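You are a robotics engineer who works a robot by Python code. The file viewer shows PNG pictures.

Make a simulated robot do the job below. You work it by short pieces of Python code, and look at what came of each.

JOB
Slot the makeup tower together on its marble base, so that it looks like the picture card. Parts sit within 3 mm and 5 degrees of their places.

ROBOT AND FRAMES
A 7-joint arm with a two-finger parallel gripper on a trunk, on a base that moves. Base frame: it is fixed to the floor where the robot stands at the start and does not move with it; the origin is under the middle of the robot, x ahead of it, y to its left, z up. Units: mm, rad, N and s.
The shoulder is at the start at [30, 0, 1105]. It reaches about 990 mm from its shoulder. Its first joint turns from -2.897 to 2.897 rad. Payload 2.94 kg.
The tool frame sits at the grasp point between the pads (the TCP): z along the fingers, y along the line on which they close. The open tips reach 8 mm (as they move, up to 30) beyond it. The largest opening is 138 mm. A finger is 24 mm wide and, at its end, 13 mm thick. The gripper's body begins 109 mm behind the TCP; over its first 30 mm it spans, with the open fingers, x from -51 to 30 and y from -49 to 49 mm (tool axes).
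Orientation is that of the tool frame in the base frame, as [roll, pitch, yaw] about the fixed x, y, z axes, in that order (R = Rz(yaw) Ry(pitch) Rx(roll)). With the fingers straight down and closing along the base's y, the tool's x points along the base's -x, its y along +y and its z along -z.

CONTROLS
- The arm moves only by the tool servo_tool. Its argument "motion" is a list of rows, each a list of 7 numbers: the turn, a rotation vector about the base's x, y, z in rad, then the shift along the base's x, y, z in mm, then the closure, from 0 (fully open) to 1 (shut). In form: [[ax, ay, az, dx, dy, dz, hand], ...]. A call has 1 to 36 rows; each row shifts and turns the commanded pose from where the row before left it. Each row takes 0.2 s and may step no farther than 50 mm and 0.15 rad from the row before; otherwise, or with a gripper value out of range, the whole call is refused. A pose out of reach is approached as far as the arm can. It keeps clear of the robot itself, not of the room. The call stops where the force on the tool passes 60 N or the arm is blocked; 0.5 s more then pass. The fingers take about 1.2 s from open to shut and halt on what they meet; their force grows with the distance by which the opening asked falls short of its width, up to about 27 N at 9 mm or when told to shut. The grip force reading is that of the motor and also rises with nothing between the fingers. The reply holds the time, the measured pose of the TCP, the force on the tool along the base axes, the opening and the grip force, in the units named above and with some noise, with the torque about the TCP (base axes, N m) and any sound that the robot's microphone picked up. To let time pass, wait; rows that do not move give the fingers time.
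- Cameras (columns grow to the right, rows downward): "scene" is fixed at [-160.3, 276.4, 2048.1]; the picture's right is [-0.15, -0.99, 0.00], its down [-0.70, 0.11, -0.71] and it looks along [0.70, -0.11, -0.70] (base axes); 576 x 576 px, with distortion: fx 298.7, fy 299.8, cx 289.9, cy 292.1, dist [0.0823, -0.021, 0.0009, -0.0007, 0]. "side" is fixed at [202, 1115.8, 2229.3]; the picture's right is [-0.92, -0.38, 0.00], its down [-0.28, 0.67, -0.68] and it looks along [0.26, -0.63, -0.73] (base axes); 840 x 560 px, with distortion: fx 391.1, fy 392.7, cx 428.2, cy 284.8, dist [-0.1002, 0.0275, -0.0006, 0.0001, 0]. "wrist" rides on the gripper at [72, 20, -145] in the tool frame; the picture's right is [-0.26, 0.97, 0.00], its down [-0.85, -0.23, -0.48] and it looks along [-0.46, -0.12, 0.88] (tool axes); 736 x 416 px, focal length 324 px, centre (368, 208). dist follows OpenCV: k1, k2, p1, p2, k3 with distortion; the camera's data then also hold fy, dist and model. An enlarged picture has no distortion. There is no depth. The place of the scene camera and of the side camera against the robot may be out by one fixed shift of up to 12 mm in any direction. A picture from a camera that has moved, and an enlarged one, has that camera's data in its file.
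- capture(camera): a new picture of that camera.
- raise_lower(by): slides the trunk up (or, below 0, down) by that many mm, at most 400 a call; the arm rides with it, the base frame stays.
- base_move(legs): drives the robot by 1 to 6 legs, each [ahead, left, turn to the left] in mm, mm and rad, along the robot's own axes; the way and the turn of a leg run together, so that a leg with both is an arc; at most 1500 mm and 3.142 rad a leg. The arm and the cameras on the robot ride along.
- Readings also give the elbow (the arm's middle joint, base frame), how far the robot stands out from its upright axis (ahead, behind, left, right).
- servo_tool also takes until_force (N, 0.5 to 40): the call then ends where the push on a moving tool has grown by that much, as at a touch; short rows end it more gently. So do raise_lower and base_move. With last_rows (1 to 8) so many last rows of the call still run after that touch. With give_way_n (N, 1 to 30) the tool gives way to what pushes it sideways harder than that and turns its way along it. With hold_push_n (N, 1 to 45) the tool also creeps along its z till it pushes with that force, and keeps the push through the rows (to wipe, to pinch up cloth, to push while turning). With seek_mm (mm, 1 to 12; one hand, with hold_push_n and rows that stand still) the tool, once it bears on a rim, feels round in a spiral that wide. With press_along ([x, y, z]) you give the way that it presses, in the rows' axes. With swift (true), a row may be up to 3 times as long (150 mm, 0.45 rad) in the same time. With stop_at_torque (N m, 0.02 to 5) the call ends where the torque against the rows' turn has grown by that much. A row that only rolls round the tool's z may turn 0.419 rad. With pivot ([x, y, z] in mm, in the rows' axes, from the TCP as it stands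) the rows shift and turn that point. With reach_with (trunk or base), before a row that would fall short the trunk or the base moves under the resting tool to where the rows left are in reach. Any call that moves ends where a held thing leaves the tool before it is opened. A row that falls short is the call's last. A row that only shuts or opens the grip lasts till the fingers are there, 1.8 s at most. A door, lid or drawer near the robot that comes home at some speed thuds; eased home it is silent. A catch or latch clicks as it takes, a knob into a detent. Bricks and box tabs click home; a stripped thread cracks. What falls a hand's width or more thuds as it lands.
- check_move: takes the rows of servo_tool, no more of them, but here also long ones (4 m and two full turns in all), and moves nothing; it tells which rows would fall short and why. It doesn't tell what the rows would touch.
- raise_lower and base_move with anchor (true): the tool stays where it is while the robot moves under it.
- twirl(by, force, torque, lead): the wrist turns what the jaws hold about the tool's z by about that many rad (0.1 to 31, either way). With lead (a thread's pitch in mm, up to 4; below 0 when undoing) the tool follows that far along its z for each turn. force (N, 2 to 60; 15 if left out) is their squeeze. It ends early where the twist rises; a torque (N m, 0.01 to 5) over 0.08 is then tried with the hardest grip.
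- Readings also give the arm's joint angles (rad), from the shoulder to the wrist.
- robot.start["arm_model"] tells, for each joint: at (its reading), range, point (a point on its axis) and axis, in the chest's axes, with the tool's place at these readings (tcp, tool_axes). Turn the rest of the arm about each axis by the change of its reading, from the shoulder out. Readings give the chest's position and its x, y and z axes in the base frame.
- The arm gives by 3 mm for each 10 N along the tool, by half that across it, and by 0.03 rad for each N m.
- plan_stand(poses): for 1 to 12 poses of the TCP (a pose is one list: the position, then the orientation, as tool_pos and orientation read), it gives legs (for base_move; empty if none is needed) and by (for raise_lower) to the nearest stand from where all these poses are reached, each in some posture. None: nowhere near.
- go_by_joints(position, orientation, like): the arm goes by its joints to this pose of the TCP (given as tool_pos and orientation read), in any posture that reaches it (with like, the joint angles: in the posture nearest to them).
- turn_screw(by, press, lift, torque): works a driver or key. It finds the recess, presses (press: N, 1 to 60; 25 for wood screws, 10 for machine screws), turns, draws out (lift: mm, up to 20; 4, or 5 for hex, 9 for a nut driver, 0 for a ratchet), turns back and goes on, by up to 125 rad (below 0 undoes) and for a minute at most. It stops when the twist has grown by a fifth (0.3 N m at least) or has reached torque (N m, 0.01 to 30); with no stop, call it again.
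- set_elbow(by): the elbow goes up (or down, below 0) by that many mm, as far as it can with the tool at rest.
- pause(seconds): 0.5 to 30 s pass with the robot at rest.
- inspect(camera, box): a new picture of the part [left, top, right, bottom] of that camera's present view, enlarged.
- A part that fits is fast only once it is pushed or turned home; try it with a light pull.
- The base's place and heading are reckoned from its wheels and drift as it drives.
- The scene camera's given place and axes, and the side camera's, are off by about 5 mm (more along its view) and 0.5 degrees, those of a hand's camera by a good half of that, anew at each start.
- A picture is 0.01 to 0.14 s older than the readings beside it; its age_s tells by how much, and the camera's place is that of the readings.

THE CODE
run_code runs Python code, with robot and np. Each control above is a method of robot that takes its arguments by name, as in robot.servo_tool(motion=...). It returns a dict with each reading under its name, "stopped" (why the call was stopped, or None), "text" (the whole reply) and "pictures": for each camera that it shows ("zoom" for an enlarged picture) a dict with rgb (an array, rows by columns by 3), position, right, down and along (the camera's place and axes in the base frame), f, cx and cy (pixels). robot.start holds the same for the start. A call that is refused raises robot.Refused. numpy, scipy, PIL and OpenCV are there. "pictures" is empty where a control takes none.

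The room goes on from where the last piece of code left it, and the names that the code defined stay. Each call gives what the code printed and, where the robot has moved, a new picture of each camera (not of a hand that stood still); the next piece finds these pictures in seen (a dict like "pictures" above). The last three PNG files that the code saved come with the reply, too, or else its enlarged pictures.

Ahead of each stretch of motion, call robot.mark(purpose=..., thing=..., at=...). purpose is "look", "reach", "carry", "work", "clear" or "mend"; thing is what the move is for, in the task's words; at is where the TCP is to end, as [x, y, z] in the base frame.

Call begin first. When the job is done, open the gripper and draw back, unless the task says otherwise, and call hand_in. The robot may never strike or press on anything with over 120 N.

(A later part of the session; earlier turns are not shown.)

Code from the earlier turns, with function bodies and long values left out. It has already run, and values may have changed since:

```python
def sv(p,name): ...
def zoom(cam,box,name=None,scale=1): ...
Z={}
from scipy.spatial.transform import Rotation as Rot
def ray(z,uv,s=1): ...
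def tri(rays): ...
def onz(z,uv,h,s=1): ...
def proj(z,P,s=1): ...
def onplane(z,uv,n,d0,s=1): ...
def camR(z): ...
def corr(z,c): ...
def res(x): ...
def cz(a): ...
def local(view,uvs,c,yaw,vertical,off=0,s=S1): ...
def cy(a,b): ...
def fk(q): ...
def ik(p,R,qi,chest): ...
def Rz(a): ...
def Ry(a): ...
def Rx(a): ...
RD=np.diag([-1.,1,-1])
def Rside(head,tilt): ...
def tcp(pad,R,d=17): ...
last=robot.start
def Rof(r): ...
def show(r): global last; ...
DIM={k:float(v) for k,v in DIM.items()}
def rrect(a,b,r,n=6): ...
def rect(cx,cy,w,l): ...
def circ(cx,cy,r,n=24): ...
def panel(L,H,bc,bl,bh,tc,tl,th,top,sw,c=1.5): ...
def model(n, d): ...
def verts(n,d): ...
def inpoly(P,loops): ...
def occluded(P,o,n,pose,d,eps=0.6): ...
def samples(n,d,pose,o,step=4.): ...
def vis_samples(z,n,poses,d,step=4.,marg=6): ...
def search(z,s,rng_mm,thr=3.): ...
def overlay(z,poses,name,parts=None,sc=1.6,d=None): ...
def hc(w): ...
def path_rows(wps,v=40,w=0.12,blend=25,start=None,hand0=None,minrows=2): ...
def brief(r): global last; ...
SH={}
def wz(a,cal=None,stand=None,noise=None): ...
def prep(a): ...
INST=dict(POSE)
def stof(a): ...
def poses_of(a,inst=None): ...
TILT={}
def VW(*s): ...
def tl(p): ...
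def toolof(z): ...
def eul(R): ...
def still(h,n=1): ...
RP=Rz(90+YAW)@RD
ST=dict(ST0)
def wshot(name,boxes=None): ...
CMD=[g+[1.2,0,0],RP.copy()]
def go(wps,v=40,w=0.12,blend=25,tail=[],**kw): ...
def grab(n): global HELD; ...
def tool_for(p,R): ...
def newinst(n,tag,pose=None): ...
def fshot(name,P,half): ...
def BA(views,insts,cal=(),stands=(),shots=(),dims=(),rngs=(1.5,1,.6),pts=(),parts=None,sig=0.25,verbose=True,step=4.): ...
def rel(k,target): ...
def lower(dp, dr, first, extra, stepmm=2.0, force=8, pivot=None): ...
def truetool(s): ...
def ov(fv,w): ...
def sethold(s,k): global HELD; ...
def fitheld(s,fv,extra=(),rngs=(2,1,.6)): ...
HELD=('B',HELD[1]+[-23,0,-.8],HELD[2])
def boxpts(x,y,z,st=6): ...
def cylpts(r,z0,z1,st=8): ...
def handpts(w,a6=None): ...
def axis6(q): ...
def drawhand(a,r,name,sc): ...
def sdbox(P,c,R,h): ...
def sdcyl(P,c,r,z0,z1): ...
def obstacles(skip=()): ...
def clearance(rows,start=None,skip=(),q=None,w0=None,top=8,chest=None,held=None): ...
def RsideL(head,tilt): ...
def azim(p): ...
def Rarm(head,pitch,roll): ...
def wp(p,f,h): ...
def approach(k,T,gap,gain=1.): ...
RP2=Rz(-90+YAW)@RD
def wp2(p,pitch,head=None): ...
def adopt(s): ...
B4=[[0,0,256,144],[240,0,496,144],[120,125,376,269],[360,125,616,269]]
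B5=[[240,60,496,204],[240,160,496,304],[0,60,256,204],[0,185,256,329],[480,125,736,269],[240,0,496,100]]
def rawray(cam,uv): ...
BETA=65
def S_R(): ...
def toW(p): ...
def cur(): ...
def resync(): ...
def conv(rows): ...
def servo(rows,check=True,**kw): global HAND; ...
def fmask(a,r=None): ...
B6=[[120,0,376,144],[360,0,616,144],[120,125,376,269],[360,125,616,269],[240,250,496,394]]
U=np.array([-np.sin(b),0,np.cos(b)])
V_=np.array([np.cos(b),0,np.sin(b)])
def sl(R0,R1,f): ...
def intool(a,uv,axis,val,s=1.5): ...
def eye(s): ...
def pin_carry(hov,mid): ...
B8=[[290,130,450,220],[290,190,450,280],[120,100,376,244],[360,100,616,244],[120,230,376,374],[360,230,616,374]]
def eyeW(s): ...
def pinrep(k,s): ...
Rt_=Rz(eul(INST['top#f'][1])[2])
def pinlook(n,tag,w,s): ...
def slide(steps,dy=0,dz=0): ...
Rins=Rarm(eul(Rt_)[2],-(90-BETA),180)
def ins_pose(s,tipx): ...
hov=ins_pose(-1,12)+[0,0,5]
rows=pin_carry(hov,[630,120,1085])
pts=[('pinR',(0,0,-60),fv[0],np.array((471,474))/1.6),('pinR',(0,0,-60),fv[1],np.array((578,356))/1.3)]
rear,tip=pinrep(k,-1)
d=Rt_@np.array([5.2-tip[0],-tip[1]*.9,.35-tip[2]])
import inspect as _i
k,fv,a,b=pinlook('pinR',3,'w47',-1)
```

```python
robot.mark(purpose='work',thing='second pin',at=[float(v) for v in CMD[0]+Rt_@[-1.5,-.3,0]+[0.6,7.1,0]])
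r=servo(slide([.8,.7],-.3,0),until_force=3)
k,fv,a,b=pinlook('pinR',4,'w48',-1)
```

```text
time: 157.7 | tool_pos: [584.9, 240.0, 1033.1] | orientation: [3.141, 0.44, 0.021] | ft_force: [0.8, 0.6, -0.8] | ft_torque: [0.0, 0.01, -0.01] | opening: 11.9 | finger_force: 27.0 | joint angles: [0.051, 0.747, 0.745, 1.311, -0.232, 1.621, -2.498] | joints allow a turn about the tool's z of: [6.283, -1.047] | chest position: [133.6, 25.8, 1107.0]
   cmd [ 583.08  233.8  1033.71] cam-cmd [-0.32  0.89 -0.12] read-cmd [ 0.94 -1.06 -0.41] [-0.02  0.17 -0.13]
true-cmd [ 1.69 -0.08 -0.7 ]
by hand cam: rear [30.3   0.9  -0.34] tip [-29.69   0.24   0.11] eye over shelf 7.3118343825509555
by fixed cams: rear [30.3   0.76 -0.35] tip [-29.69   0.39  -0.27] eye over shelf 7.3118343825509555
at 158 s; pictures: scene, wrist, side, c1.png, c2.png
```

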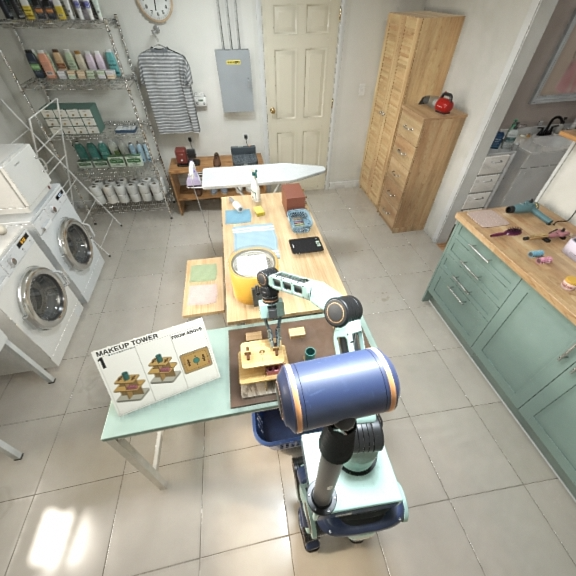

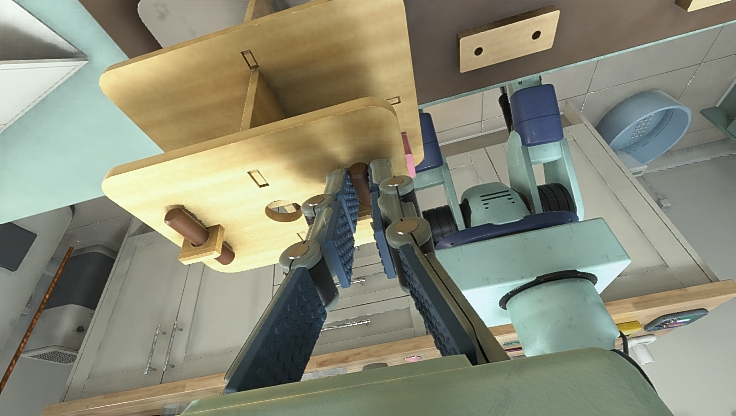

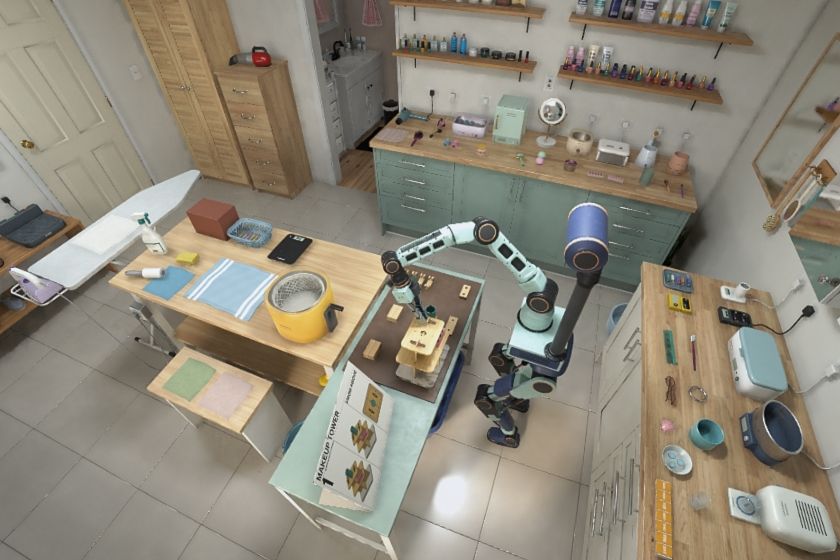

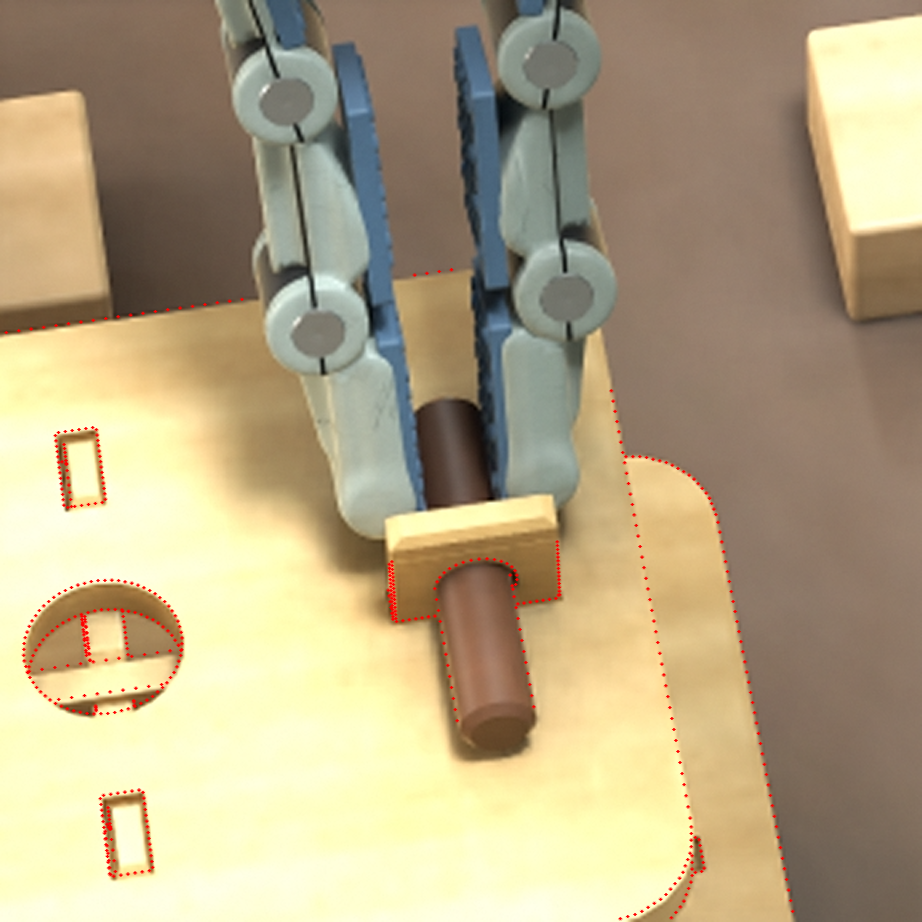

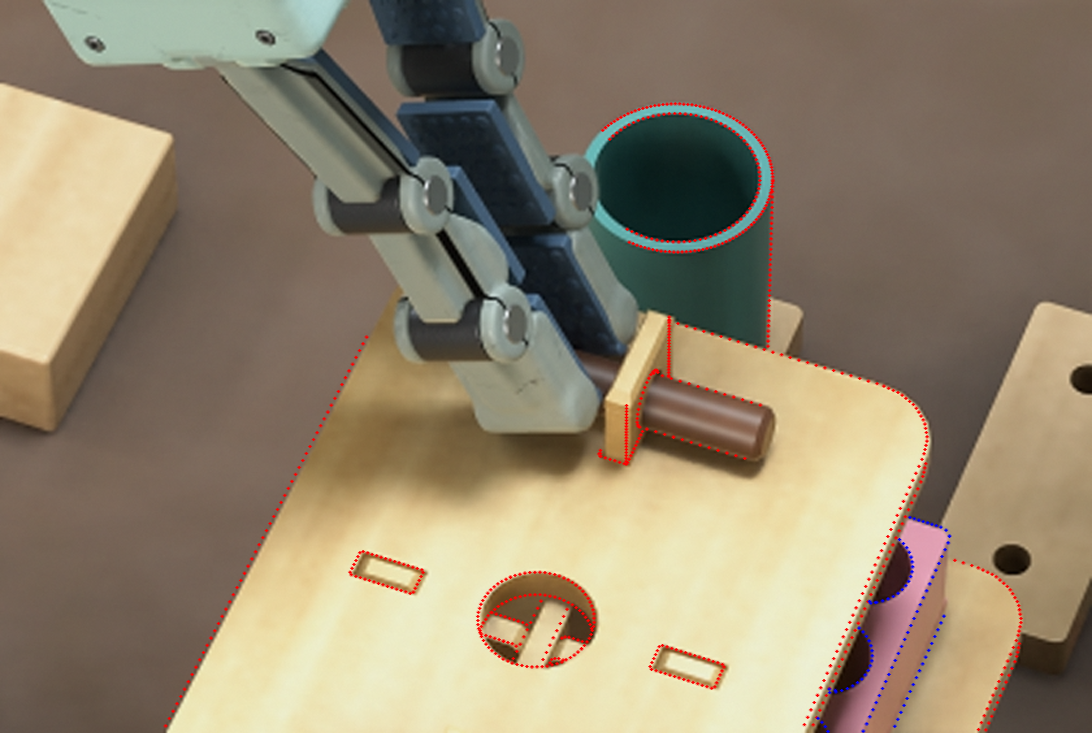

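```python
adopt('w48'); newinst('pinR','f',INST[k])
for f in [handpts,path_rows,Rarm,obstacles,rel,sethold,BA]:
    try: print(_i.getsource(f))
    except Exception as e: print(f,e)
print(DIM); print(INST['cup'],ST); print(RD,RP,RP2)
print(B4,B5,B6,B8)
```

```text
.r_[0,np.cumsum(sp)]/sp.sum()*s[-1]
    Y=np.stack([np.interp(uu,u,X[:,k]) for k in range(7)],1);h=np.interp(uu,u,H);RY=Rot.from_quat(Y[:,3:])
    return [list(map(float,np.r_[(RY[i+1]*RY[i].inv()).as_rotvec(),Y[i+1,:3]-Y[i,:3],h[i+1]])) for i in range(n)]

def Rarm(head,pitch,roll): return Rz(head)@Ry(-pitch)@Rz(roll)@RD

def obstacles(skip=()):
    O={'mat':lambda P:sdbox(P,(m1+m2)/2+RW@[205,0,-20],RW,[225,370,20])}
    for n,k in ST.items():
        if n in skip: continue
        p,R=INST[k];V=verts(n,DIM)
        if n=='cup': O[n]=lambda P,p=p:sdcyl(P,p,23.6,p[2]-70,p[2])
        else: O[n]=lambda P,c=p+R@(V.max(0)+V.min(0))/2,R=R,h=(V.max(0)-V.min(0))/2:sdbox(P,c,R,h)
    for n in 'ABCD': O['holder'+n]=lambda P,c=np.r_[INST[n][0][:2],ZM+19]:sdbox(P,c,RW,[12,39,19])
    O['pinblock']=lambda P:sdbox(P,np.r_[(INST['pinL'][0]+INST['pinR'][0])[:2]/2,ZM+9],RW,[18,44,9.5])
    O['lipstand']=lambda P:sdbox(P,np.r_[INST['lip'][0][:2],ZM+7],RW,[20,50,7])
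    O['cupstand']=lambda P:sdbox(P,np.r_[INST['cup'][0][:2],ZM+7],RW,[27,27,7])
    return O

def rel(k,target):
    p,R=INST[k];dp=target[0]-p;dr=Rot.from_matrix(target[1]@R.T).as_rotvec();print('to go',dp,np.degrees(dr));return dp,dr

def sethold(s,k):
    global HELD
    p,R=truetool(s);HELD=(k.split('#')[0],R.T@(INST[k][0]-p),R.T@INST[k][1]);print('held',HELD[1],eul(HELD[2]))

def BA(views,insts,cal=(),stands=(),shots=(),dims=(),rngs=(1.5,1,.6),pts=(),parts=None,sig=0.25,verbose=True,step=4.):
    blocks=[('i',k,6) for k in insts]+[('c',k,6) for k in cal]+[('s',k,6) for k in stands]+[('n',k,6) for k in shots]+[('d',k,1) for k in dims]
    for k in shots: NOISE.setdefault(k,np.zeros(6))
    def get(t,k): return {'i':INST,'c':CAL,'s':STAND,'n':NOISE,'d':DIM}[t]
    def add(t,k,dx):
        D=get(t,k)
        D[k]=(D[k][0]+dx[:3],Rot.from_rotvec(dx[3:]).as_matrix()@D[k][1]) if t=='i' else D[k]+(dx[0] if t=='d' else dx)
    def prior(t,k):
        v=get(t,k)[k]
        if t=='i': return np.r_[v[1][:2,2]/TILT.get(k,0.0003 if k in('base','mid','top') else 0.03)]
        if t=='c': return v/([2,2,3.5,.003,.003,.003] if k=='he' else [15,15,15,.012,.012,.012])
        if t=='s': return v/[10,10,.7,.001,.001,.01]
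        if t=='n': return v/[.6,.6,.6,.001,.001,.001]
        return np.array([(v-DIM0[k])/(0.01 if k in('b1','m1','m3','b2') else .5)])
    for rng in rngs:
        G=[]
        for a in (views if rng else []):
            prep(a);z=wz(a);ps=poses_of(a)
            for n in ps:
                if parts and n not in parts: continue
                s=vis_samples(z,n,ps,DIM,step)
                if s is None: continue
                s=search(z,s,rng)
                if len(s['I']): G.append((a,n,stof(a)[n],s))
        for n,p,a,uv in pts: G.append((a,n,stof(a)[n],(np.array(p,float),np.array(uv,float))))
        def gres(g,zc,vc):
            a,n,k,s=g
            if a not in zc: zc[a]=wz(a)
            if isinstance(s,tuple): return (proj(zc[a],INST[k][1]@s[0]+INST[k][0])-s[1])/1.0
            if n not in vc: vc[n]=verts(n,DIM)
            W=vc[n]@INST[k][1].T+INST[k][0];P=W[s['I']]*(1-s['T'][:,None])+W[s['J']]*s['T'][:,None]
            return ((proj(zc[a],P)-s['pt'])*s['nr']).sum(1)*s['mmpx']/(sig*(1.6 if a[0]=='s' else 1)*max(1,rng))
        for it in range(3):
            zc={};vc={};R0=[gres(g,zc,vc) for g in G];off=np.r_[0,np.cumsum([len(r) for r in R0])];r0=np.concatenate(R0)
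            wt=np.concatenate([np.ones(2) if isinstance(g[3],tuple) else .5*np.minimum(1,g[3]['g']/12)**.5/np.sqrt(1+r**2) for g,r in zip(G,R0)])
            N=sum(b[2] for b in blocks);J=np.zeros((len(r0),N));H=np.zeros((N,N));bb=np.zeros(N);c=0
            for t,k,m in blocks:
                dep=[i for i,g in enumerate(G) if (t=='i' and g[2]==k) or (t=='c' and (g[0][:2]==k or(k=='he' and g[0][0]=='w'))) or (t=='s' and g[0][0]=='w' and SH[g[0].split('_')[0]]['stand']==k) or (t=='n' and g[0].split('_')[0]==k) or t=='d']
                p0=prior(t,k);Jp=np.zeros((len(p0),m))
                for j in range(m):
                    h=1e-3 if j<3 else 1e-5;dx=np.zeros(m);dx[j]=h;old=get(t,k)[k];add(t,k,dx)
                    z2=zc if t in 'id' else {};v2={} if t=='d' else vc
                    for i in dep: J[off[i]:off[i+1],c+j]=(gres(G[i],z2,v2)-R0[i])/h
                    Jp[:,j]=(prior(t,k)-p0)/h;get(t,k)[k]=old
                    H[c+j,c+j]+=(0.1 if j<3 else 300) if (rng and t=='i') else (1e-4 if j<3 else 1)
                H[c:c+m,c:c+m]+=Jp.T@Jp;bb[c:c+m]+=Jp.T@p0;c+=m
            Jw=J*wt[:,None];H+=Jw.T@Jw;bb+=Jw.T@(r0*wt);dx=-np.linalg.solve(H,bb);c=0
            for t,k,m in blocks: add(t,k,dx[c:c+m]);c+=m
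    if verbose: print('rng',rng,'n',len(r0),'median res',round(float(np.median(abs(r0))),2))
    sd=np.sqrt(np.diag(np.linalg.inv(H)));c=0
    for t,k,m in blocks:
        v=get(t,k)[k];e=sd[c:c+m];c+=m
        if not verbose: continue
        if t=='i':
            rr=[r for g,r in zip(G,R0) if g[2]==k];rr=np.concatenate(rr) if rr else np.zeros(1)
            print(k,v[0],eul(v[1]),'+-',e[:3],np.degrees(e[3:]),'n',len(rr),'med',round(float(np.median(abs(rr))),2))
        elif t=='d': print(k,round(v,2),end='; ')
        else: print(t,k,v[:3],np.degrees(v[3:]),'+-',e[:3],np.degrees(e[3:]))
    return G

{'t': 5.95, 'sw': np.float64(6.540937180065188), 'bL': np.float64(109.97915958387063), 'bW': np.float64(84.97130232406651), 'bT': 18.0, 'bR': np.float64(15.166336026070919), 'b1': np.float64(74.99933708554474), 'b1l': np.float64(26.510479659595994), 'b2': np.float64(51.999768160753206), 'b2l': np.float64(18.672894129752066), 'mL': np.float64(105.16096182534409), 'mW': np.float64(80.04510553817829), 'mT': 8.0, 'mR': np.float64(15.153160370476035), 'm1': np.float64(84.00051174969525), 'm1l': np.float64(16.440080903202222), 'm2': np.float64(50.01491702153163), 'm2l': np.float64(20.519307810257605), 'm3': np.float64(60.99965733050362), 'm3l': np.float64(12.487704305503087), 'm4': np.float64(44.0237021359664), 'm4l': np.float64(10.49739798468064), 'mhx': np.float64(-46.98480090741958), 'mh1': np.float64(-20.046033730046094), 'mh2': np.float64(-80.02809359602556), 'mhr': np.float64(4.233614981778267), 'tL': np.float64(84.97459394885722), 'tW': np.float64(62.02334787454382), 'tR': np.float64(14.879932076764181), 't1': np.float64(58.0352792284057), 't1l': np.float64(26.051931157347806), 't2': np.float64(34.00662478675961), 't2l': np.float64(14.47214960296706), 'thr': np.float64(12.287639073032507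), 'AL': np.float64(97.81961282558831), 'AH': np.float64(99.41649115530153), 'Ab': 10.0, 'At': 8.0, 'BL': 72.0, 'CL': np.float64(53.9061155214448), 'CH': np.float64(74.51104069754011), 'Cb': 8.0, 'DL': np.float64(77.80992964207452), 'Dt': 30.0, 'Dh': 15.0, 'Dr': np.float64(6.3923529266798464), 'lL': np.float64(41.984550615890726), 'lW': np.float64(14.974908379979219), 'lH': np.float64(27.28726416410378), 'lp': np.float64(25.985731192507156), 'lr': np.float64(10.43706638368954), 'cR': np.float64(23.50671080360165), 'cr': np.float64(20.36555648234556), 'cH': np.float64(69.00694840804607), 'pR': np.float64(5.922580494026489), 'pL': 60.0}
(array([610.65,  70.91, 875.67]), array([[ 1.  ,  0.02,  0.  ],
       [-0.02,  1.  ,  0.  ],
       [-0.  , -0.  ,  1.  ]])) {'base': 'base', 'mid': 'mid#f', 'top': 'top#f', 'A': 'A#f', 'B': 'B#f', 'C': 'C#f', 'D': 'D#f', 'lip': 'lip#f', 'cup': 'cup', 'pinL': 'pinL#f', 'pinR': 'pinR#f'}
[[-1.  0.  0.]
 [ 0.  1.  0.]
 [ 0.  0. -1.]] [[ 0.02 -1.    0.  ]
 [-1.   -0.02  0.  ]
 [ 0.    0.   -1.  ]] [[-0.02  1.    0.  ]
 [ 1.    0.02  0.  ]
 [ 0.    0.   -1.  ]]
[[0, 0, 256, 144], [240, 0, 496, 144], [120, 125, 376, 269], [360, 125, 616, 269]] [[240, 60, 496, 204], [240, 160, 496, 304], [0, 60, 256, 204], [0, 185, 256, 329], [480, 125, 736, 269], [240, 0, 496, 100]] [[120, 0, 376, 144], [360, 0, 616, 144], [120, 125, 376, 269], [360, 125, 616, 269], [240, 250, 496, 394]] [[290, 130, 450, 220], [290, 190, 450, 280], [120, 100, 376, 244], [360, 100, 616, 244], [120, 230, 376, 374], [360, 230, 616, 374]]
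at 158 s; pictures: none, as the robot has not moved
```

```python
cp=INST['cup'][0];tp=INST['top#f'][0]
print(eul(CMD[1]),eul(RP))
for yaw in (180,200,215,230,270):
    Rc=Rz(yaw)@RD
    print('yaw',yaw,'cam dir',Rc[:,0])
    wps=[(CMD[0]+[22,0,48],CMD[1],hc(26)),(np.r_[cp[0],cp[1]+40,1060],sl(CMD[1],Rc,.75),hc(60)),(np.r_[cp[:2],985],Rc,hc(70)),(np.r_[cp[:2],925],Rc,hc(70))]
    rows=path_rows(wps,40,.12,25,tuple(CMD),hc(26))
    e,q=clearance(rows,skip=['pinR','D'],top=5)
    print(robot.check_move(motion=conv(rows))['text'][:100])
    rows2=path_rows([(np.r_[cp[:2],1080],Rc,hc(47)),(np.r_[tp[0],tp[1]-20,1125],Rc,hc(47)),(np.r_[tp[:2],1072],Rc,hc(47))],40,.12,25,e,hc(47))
    clearance(rows2,start=e,q=q,skip=['cup'],top=3)
```

```text
[179.88  25.14   1.2 ] [180.     0.   -88.65]
yaw 180 cam dir [ 1. -0.  0.]
11 rows; [(('tip', 'top'), 10.1, 0), (('tip', 'cup'), 26.4, 10), (('tip', 'C'), 30.0, 0), (('knuckle', 'top'), 34.0, 0), (('knuckle', 'C'), 42.6, 0)] q [-0.03  0.42  0.08  1.94 -0.05  0.78 -3.  ]
every row is in reach
14 rows; [(('tip', 'D'), 23.4, 13), (('tip', 'pinL'), 33.6, 13), (('tip', 'pinR'), 35.3, 13)] q [-0.59  0.29  0.    1.66 -0.    1.19 -2.55]
yaw 200 cam dir [0.94 0.34 0.  ]
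11 rows; [(('tip', 'top'), 10.4, 0), (('tip', 'cup'), 26.4, 10), (('tip', 'C'), 30.2, 0), (('knuckle', 'top'), 34.3, 0), (('knuckle', 'C'), 42.9, 0)] q [ 0.48  0.53  0.73  1.94 -0.46  0.85 -3.  ]
every row is in reach
14 rows; [(('tip', 'D'), 23.4, 13), (('tip', 'pinL'), 32.7, 13), (('tip', 'pinR'), 34.7, 13)] q [-0.59  0.29  0.    1.66 -0.    1.19 -2.9 ]
yaw 215 cam dir [0.82 0.57 0.  ]
12 rows; [(('tip', 'top'), 10.6, 0), (('tip', 'cup'), 26.4, 11), (('tip', 'C'), 30.2, 0), (('knuckle', 'top'), 34.4, 0), (('knuckle', 'C'), 43.0, 0)] q [ 0.74  0.73  1.12  1.94 -0.79  1.   -3.  ]
every row is in reach
14 rows; [(('tip', 'D'), 23.4, 13), (('tip', 'pinL'), 33.5, 13), (('tip', 'pinR'), 35.2, 13)] q [-0.14  0.33  0.57  1.66 -0.19  1.2  -3.  ]
yaw 230 cam dir [0.64 0.77 0.  ]
14 rows; [(('tip', 'top'), 10.1, 0), (('tip', 'cup'), 26.4, 13), (('tip', 'C'), 30.0, 0), (('knuckle', 'top'), 34.0, 0), (('knuckle', 'C'), 42.6, 0)] q [ 0.88  1.15  1.52  1.94 -1.19  1.38 -3.  ]
every row is in reach
14 rows; [(('tip', 'D'), 24.4, 13), (('tip', 'pinL'), 35.8, 13), (('tip', 'pinR'), 36.8, 13)] q [ 0.26  0.53  1.18  1.66 -0.51  1.29 -3.  ]
yaw 270 cam dir [0. 1. 0.]
row 11 ik err 22.0 [ 0.6   1.33  1.94  1.68 -1.21  2.01 -3.  ]
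row 12 ik err 44.2 [ 0.63  1.39  1.99  1.79 -1.26  2.01 -3.  ]
row 13 ik err 66.3 [ 0.66  1.47  2.02  1.91 -1.32  2.01 -3.  ]
row 14 ik err 90.2 [ 0.68  1.53  2.02  2.02 -1.38  2.01 -3.  ]
row 15 ik err 113.5 [ 0.69  1.58  2.01  2.12 -1.43  2.01 -3.  ]
row 16 ik err 118.9 [ 0.7   1.63  1.96  2.17 -1.51  2.01 -3.  ]
row 17 ik err 119.5 [ 0.69  1.67  1.92  2.18 -1.55  2.01 -3.  ]
row 18 ik err 119.8 [ 0.69  1.68  1.91  2.19 -1.57  2.01 -3.  ]
19 rows; [(('tip', 'top'), 10.4, 0), (('tip', 'cup'), 26.4, 18), (('tip', 'C'), 30.1, 0), (('knuckle', 'top'), 34.2, 0), (('knuckle', 'C'), 42.8, 0)] q [ 0.69  1.68  1.91  2.19 -1.57  2.01 -3.  ]
would fall short: row 12, 13, 14, 15, 16 (row 12: joint 6, 7 at its end (1 is at the shoulder); shor
row 0 ik err 119.4 [ 0.7   1.66  1.93  2.18 -1.55  2.01 -3.  ]
row 1 ik err 118.8 [ 0.7   1.63  1.97  2.16 -1.5   2.01 -3.  ]
row 2 ik err 119.2 [ 0.7   1.57  2.02  2.13 -1.42  2.01 -3.  ]
row 3 ik err 121.1 [ 0.7   1.51  2.08  2.1  -1.35  2.01 -3.  ]
row 4 ik err 124.0 [ 0.7   1.45  2.13  2.06 -1.29  2.01 -3.  ]
row 5 ik err 114.7 [ 0.66  1.42  2.15  2.02 -1.25  2.01 -3.  ]
row 6 ik err 98.2 [ 0.6   1.4   2.15  1.98 -1.24  2.01 -3.  ]
row 7 ik err 83.0 [ 0.53  1.38  2.15  1.93 -1.23  2.01 -3.  ]
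row 8 ik err 69.4 [ 0.45  1.36  2.14  1.87 -1.22  2.01 -3.  ]
row 9 ik err 57.5 [ 0.37  1.33  2.13  1.81 -1.22  2.01 -3.  ]
row 10 ik err 47.6 [ 0.29  1.31  2.11  1.75 -1.23  2.01 -3.  ]
row 11 ik err 39.8 [ 0.25  1.36  2.09  1.75 -1.28  2.01 -3.  ]
row 12 ik err 36.1 [ 0.23  1.4   2.07  1.76 -1.32  2.01 -3.  ]
row 13 ik err 35.1 [ 0.22  1.41  2.07  1.76 -1.33  2.01 -3.  ]
14 rows; [(('tip', 'D'), 30.9, 13), (('tip', 'top'), 43.9, 13), (('tip', 'C'), 45.5, 13)] q [ 0.22  1.41  2.07  1.76 -1.33  2.01 -3.  ]
at 158 s; pictures: scene, wrist, side
```

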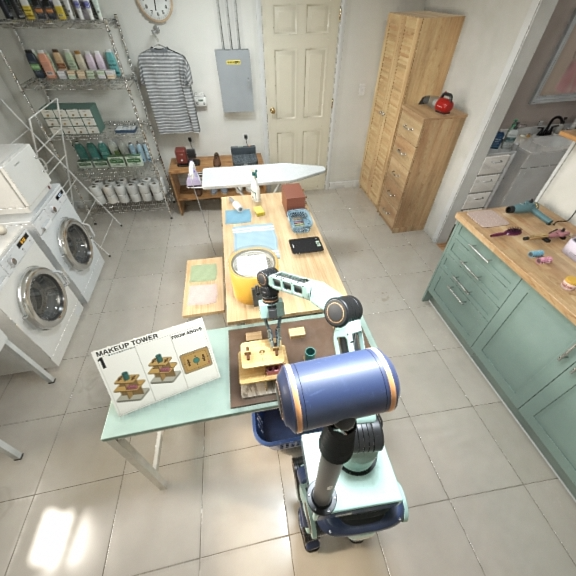

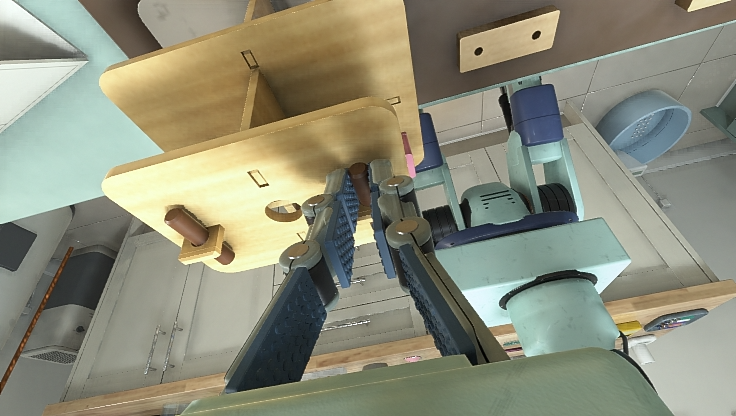

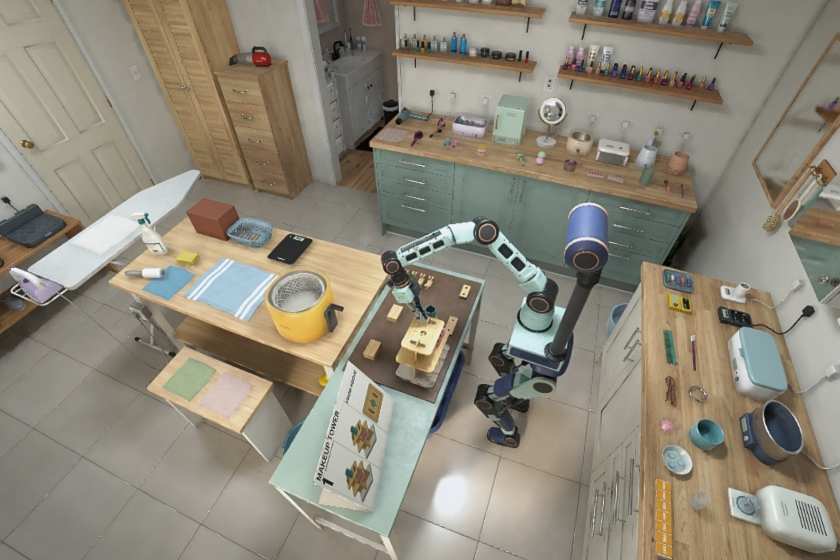

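```python
Rc=Rz(150)@RD;OFF=np.array([0.6,7.1,0])
fl=lambda v:[float(x) for x in v]
robot.mark(purpose='clear',thing='second pin',at=fl(CMD[0]+[22,0,48]+OFF))
r=servo(still(hc(26)))
if r['opening']>22:
    r=go([(CMD[0]+[22,0,48],CMD[1],hc(26))],v=25)
    wps=[(np.r_[cp[0],cp[1]+30,1060],sl(CMD[1],Rc,.7),hc(60)),(np.r_[cp[:2],985],Rc,hc(70)),(np.r_[cp[:2],922],Rc,hc(70))]
    rows=path_rows(wps,40,.12,40,tuple(CMD),hc(26));clearance(rows,top=5)
    robot.mark(purpose='reach',thing='cup',at=fl(np.r_[cp[:2],878]+OFF))
    r=servo(rows)
    wshot('w49');fv=fshot('pw49',tp+[0,0,5],110)
    BA(VW('w49'),[],shots=['w49'],rngs=(3,2,1,.6));p,R=truetool('w49');print('true',p,'true-cmd',p-CMD[0],np.degrees(Rot.from_matrix(R@CMD[1].T).as_rotvec()))
    overlay(wz(fv[0]),poses_of(fv[0]),'c1.png');overlay(wz(fv[1]),poses_of(fv[1]),'c2.png',sc=1.3)
```

```text
time: 158.3 | tool_pos: [584.9, 240.2, 1033.2] | orientation: [-3.141, 0.441, 0.024] | ft_force: [0.0, -0.5, 0.4] | mean force: [-0.25, -0.05, -0.27] | ft_torque: [0.02, 0.01, 0.01] | opening: 25.9 | finger_force: 0.1 | joint angles: [0.051, 0.747, 0.745, 1.311, -0.232, 1.621, -2.498] | joints allow a turn about the tool's z of: [6.283, -1.047] | chest position: [133.6, 25.9, 1107.0]
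   cmd [ 584.78  233.72 1033.01] cam-cmd [-2.01  1.12  0.56] read-cmd [-0.76 -0.78  0.39] [ 0.09  0.02 -0.01]
time: 159.6 | tool_pos: [605.8, 239.8, 1080.3] | orientation: [-3.141, 0.44, 0.021] | ft_force: [0.0, 0.6, 0.5] | ft_torque: [0.03, 0.02, 0.0] | opening: 25.9 | finger_force: 0.1 | joint angles: [0.012, 0.768, 0.744, 1.119, -0.237, 1.782, -2.51] | joints allow a turn about the tool's z of: [6.109, -0.873] | chest position: [133.6, 25.8, 1107.0]
   cmd [ 606.78  233.72 1081.01] cam-cmd [-3.05  1.09 -0.57] read-cmd [-1.88 -1.18 -0.5 ] [ 0.06 -0.03  0.08]
11 rows; [(('tip', 'cup'), 23.7, 10), (('tip', 'pinR'), 37.9, 1), (('tip', 'top'), 40.6, 2), (('tip', 'D'), 42.7, 2), (('knuckle', 'cup'), 54.4, 10)] q [-0.1   0.43 -0.    1.94  0.    0.77 -2.52]
time: 162.3 | tool_pos: [609.8, 80.5, 921.1] | orientation: [-3.133, -0.005, -0.517] | ft_force: [0.1, -0.9, -0.1] | ft_torque: [-0.03, 0.02, -0.02] | opening: 69.9 | finger_force: 0.1 | joint angles: [0.337, 0.48, 0.559, 1.946, -0.342, 0.801, -2.218] | joints allow a turn about the tool's z of: [6.283, -1.396] | chest position: [133.7, 25.9, 1107.0]
   cmd [610.65  70.91 922.  ] cam-cmd [-2.24  2.21  1.24] read-cmd [-1.52  2.42 -0.77] [ 0.19 -0.39  0.46]
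rng 0.6 n 563 median res 0.29
n w49 [-0.17 -1.32  0.54] [-0.08  0.05  0.02] +- [0.13 0.15 0.15] [0.03 0.03 0.02]
true [608.92  72.65 922.26] true-cmd [-1.73  1.74  0.26] [ 0.21 -0.29  0.47]
at 162 s; pictures: scene, wrist, side, c1.png, c2.png
```

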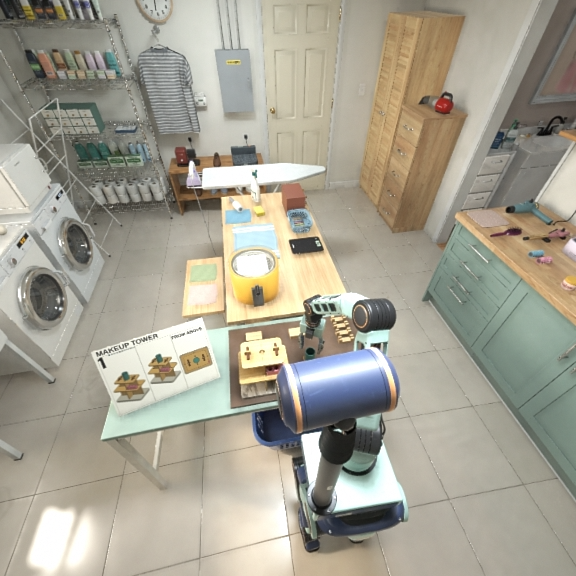

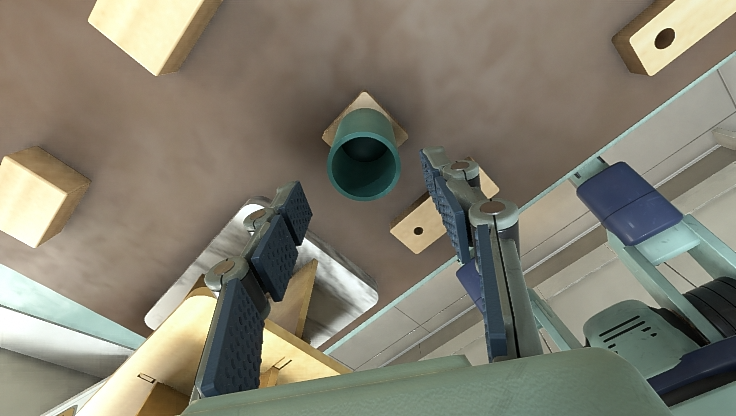

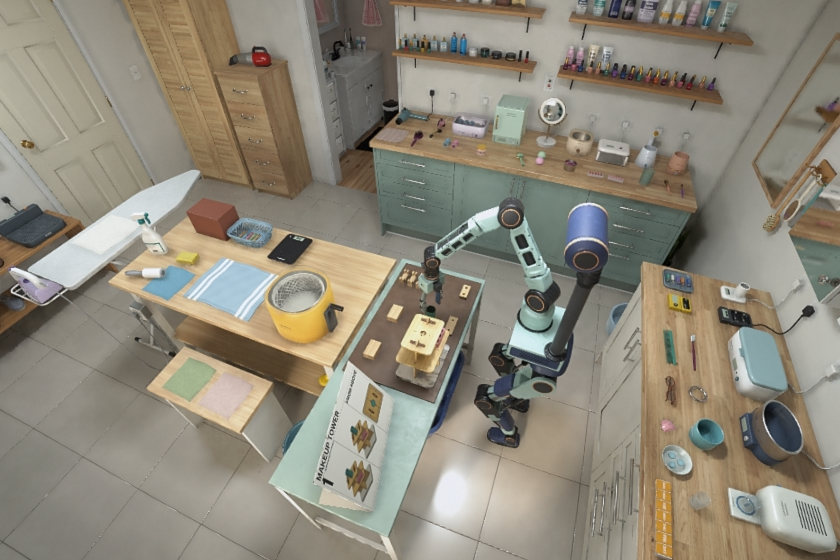

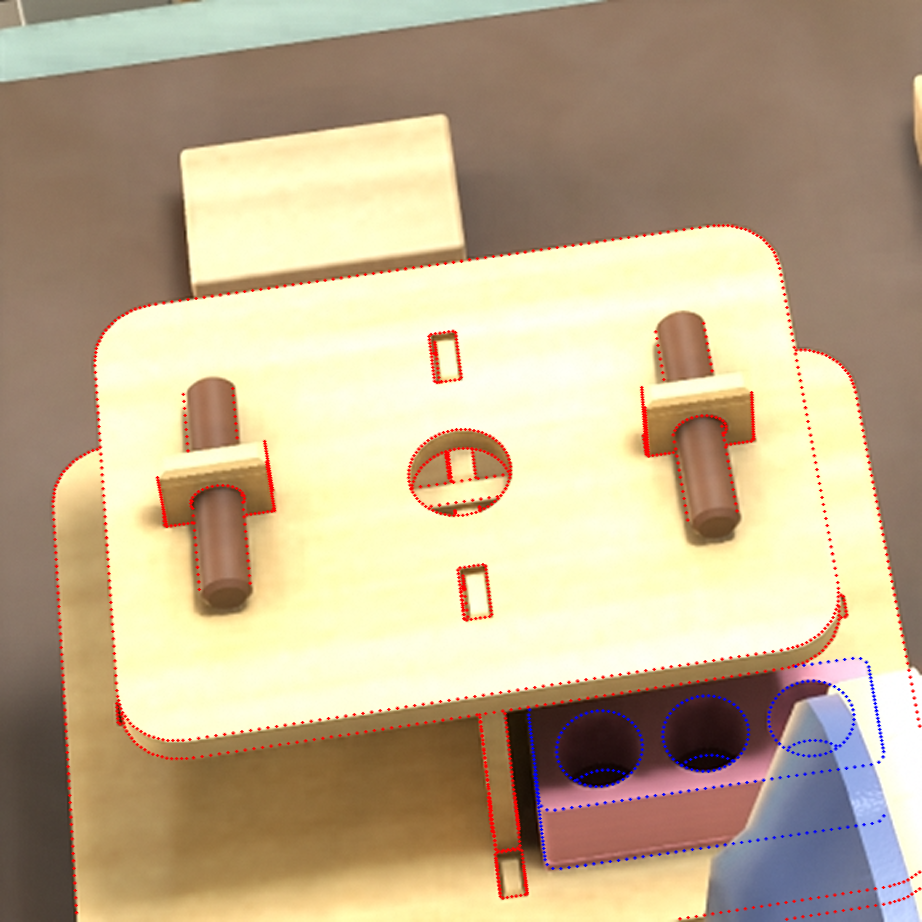

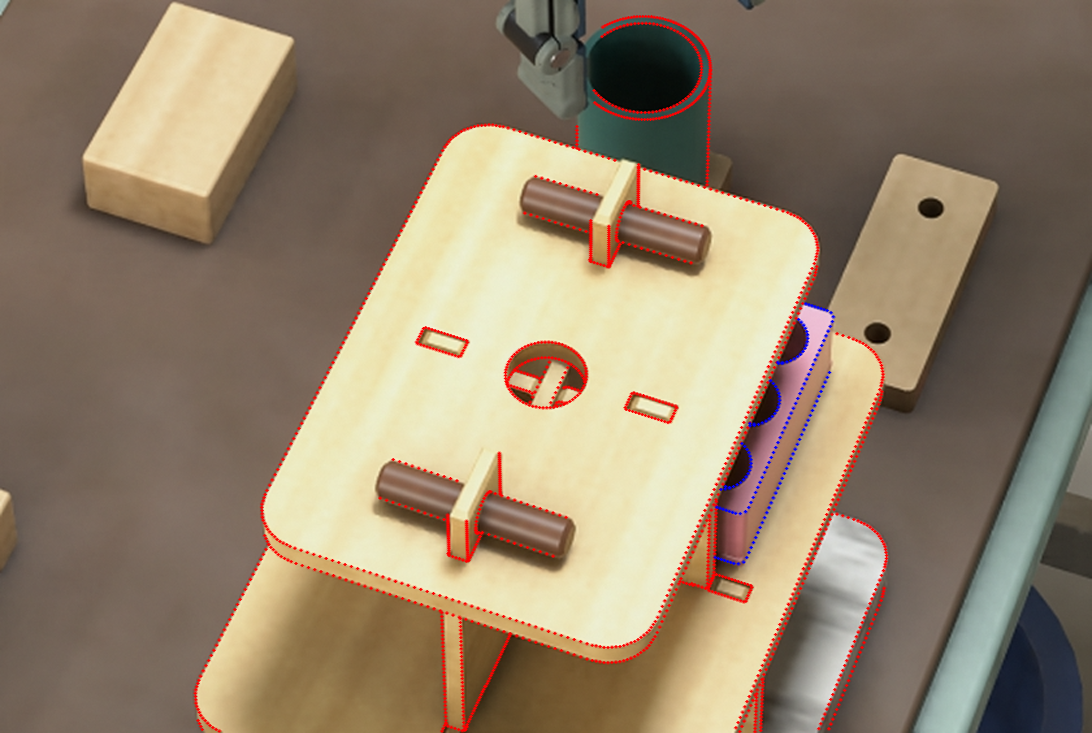

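```python
fc=fshot('cw49',cp+[0,0,-20],70)
Z['w49_9']=zoom('wrist',[260,85,470,205]);SH['w49']['views'].append('w49_9');prep('w49_9')
TILT['cup']=0.003
BA(VW('w49')+fc,['cup'],shots=['w49'],dims=['cH'],rngs=(1.5,1,.6),step=2.);p,R=truetool('w49');print('true',p,'true-cmd',p-CMD[0],np.degrees(Rot.from_matrix(R@CMD[1].T).as_rotvec()))
overlay(wz(fc[0]),poses_of(fc[0]),'c1.png');overlay(wz(fc[1]),poses_of(fc[1]),'c2.png',sc=1.3);overlay(wz('w49_9'),poses_of('w49_9'),'c3.png')
```

```text
rng 0.6 n 2505 median res 0.21
cup [610.77  70.88 875.55] [-0.05  0.01  0.14] +- [0.06 0.05 0.09] [0.07 0.07 1.22] n 1329 med 0.14
n w49 [-0.2  -1.62  0.52] [-0.12  0.05 -0.01] +- [0.11 0.16 0.11] [0.03 0.02 0.02]
cH 69.19; true [609.06  72.56 922.18] true-cmd [-1.59  1.64  0.18] [ 0.25 -0.27  0.5 ]
at 162 s; pictures: c1.png, c2.png, c3.png
```

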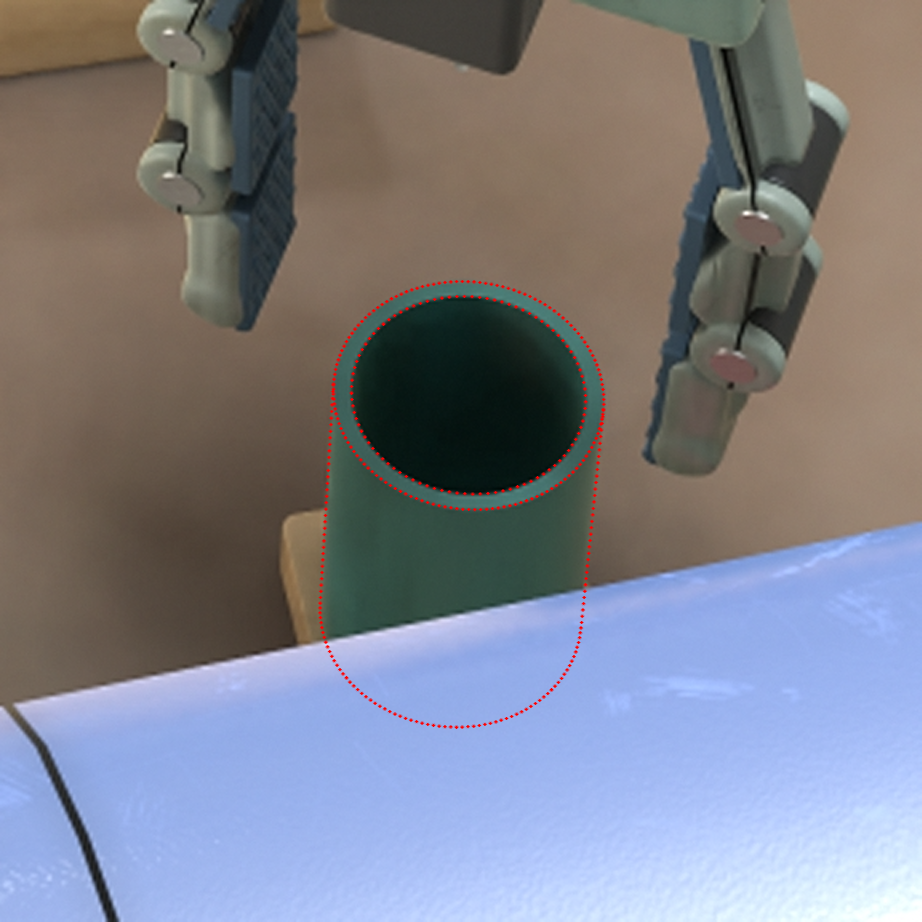

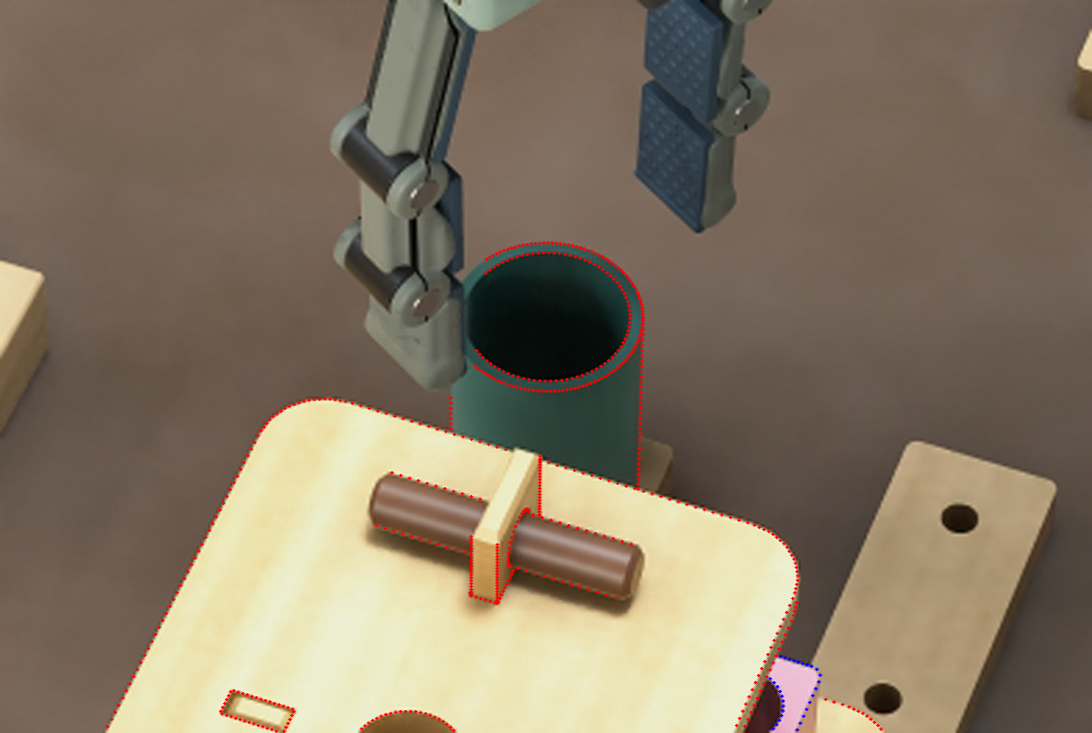

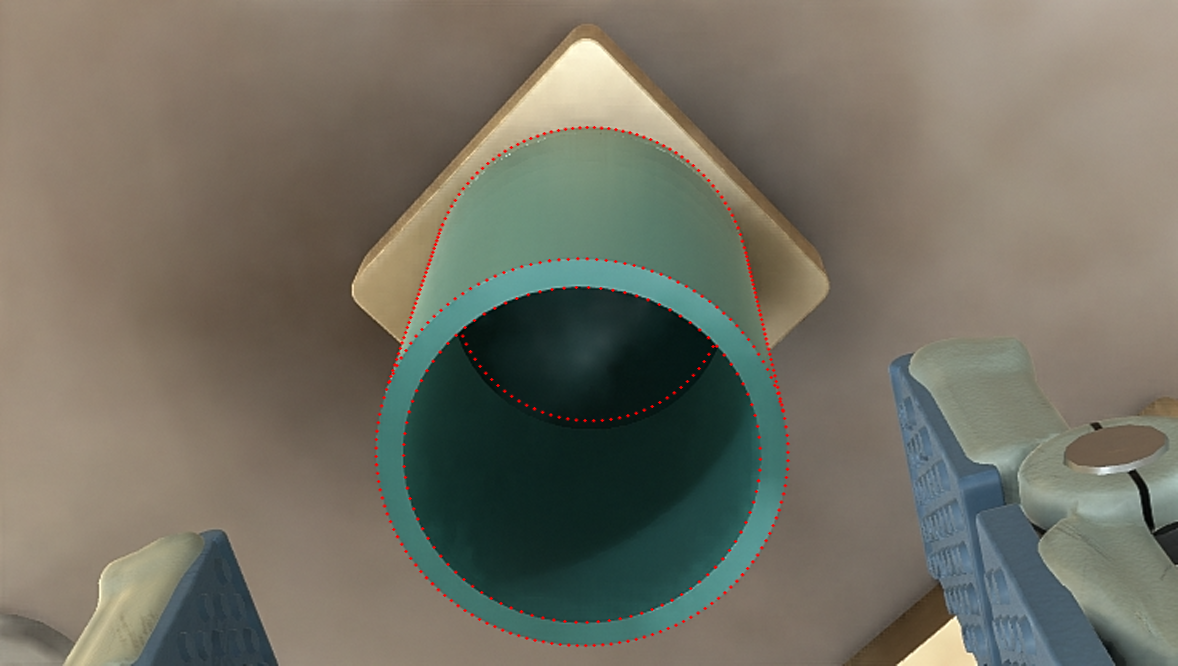

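```python
p,R=truetool('w49');CMD[0]=CMD[0]+.8*(p-CMD[0]);CMD[1]=R.copy();cp=INST['cup'][0].copy()
robot.mark(purpose='reach',thing='cup',at=fl(np.r_[cp[:2],874]+OFF))
r=go([(np.r_[cp[:2],903],Rc,hc(68)),(np.r_[cp[:2],874],Rc,hc(62))],v=22,blend=8)
wshot('w50',B6);BA(VW('w50'),[],shots=['w50'],rngs=(3,2,1,.6),step=2.);p,R=truetool('w50');print('true',p,'cup in tool',R.T@(cp-p),np.degrees(Rot.from_matrix(R@CMD[1].T).as_rotvec()))
if np.abs((R.T@(cp-p))[:2]).max()<2:
    adopt('w50');r=servo(still(1.));grab('cup')
```

```text
time: 163.6 | tool_pos: [609.4, 78.4, 872.5] | orientation: [3.141, -0.003, -0.526] | ft_force: [-0.4, 0.7, -0.3] | ft_torque: [0.01, 0.0, 0.0] | opening: 61.7 | finger_force: 0.0 | joint angles: [0.286, 0.574, 0.499, 1.963, -0.417, 0.703, -2.15] | joints allow a turn about the tool's z of: [6.283, -1.396] | chest position: [133.7, 25.8, 1107.0]
   cmd [610.77  70.88 874.  ] cam-cmd [-2.22  0.32  0.18] read-cmd [-2.02  0.37 -1.37] [-0.17 -0.09 -0.16]
rng 0.6 n 588 median res 0.18
n w50 [-0.78 -1.37 -0.48] [-0.03  0.03 -0.07] +- [0.14 0.11 0.13] [0.03 0.04 0.04]
true [609.97  70.72 874.  ] cup in tool [ 0.61 -0.54 -1.54] [-0.15 -0.06 -0.09]
time: 164.7 | tool_pos: [610.9, 78.1, 874.2] | orientation: [3.141, -0.002, -0.526] | ft_force: [-0.3, -0.2, -0.3] | mean force: [0.16, 0.3, 0.25] | ft_torque: [0.03, 0.01, -0.05] | opening: 46.6 | finger_force: 26.6 | joint angles: [0.286, 0.576, 0.499, 1.96, -0.417, 0.707, -2.15] | joints allow a turn about the tool's z of: [6.283, -1.396] | chest position: [133.7, 25.9, 1107.0]
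   cmd [609.97  70.72 874.  ] cam-cmd [0.01 0.94 0.16] read-cmd [0.27 0.23 0.32] [ 0.06 -0.02 -0.  ]
at 165 s; pictures: scene, wrist, side, 751_zoom.png, 752_zoom.png, 753_zoom.png
```

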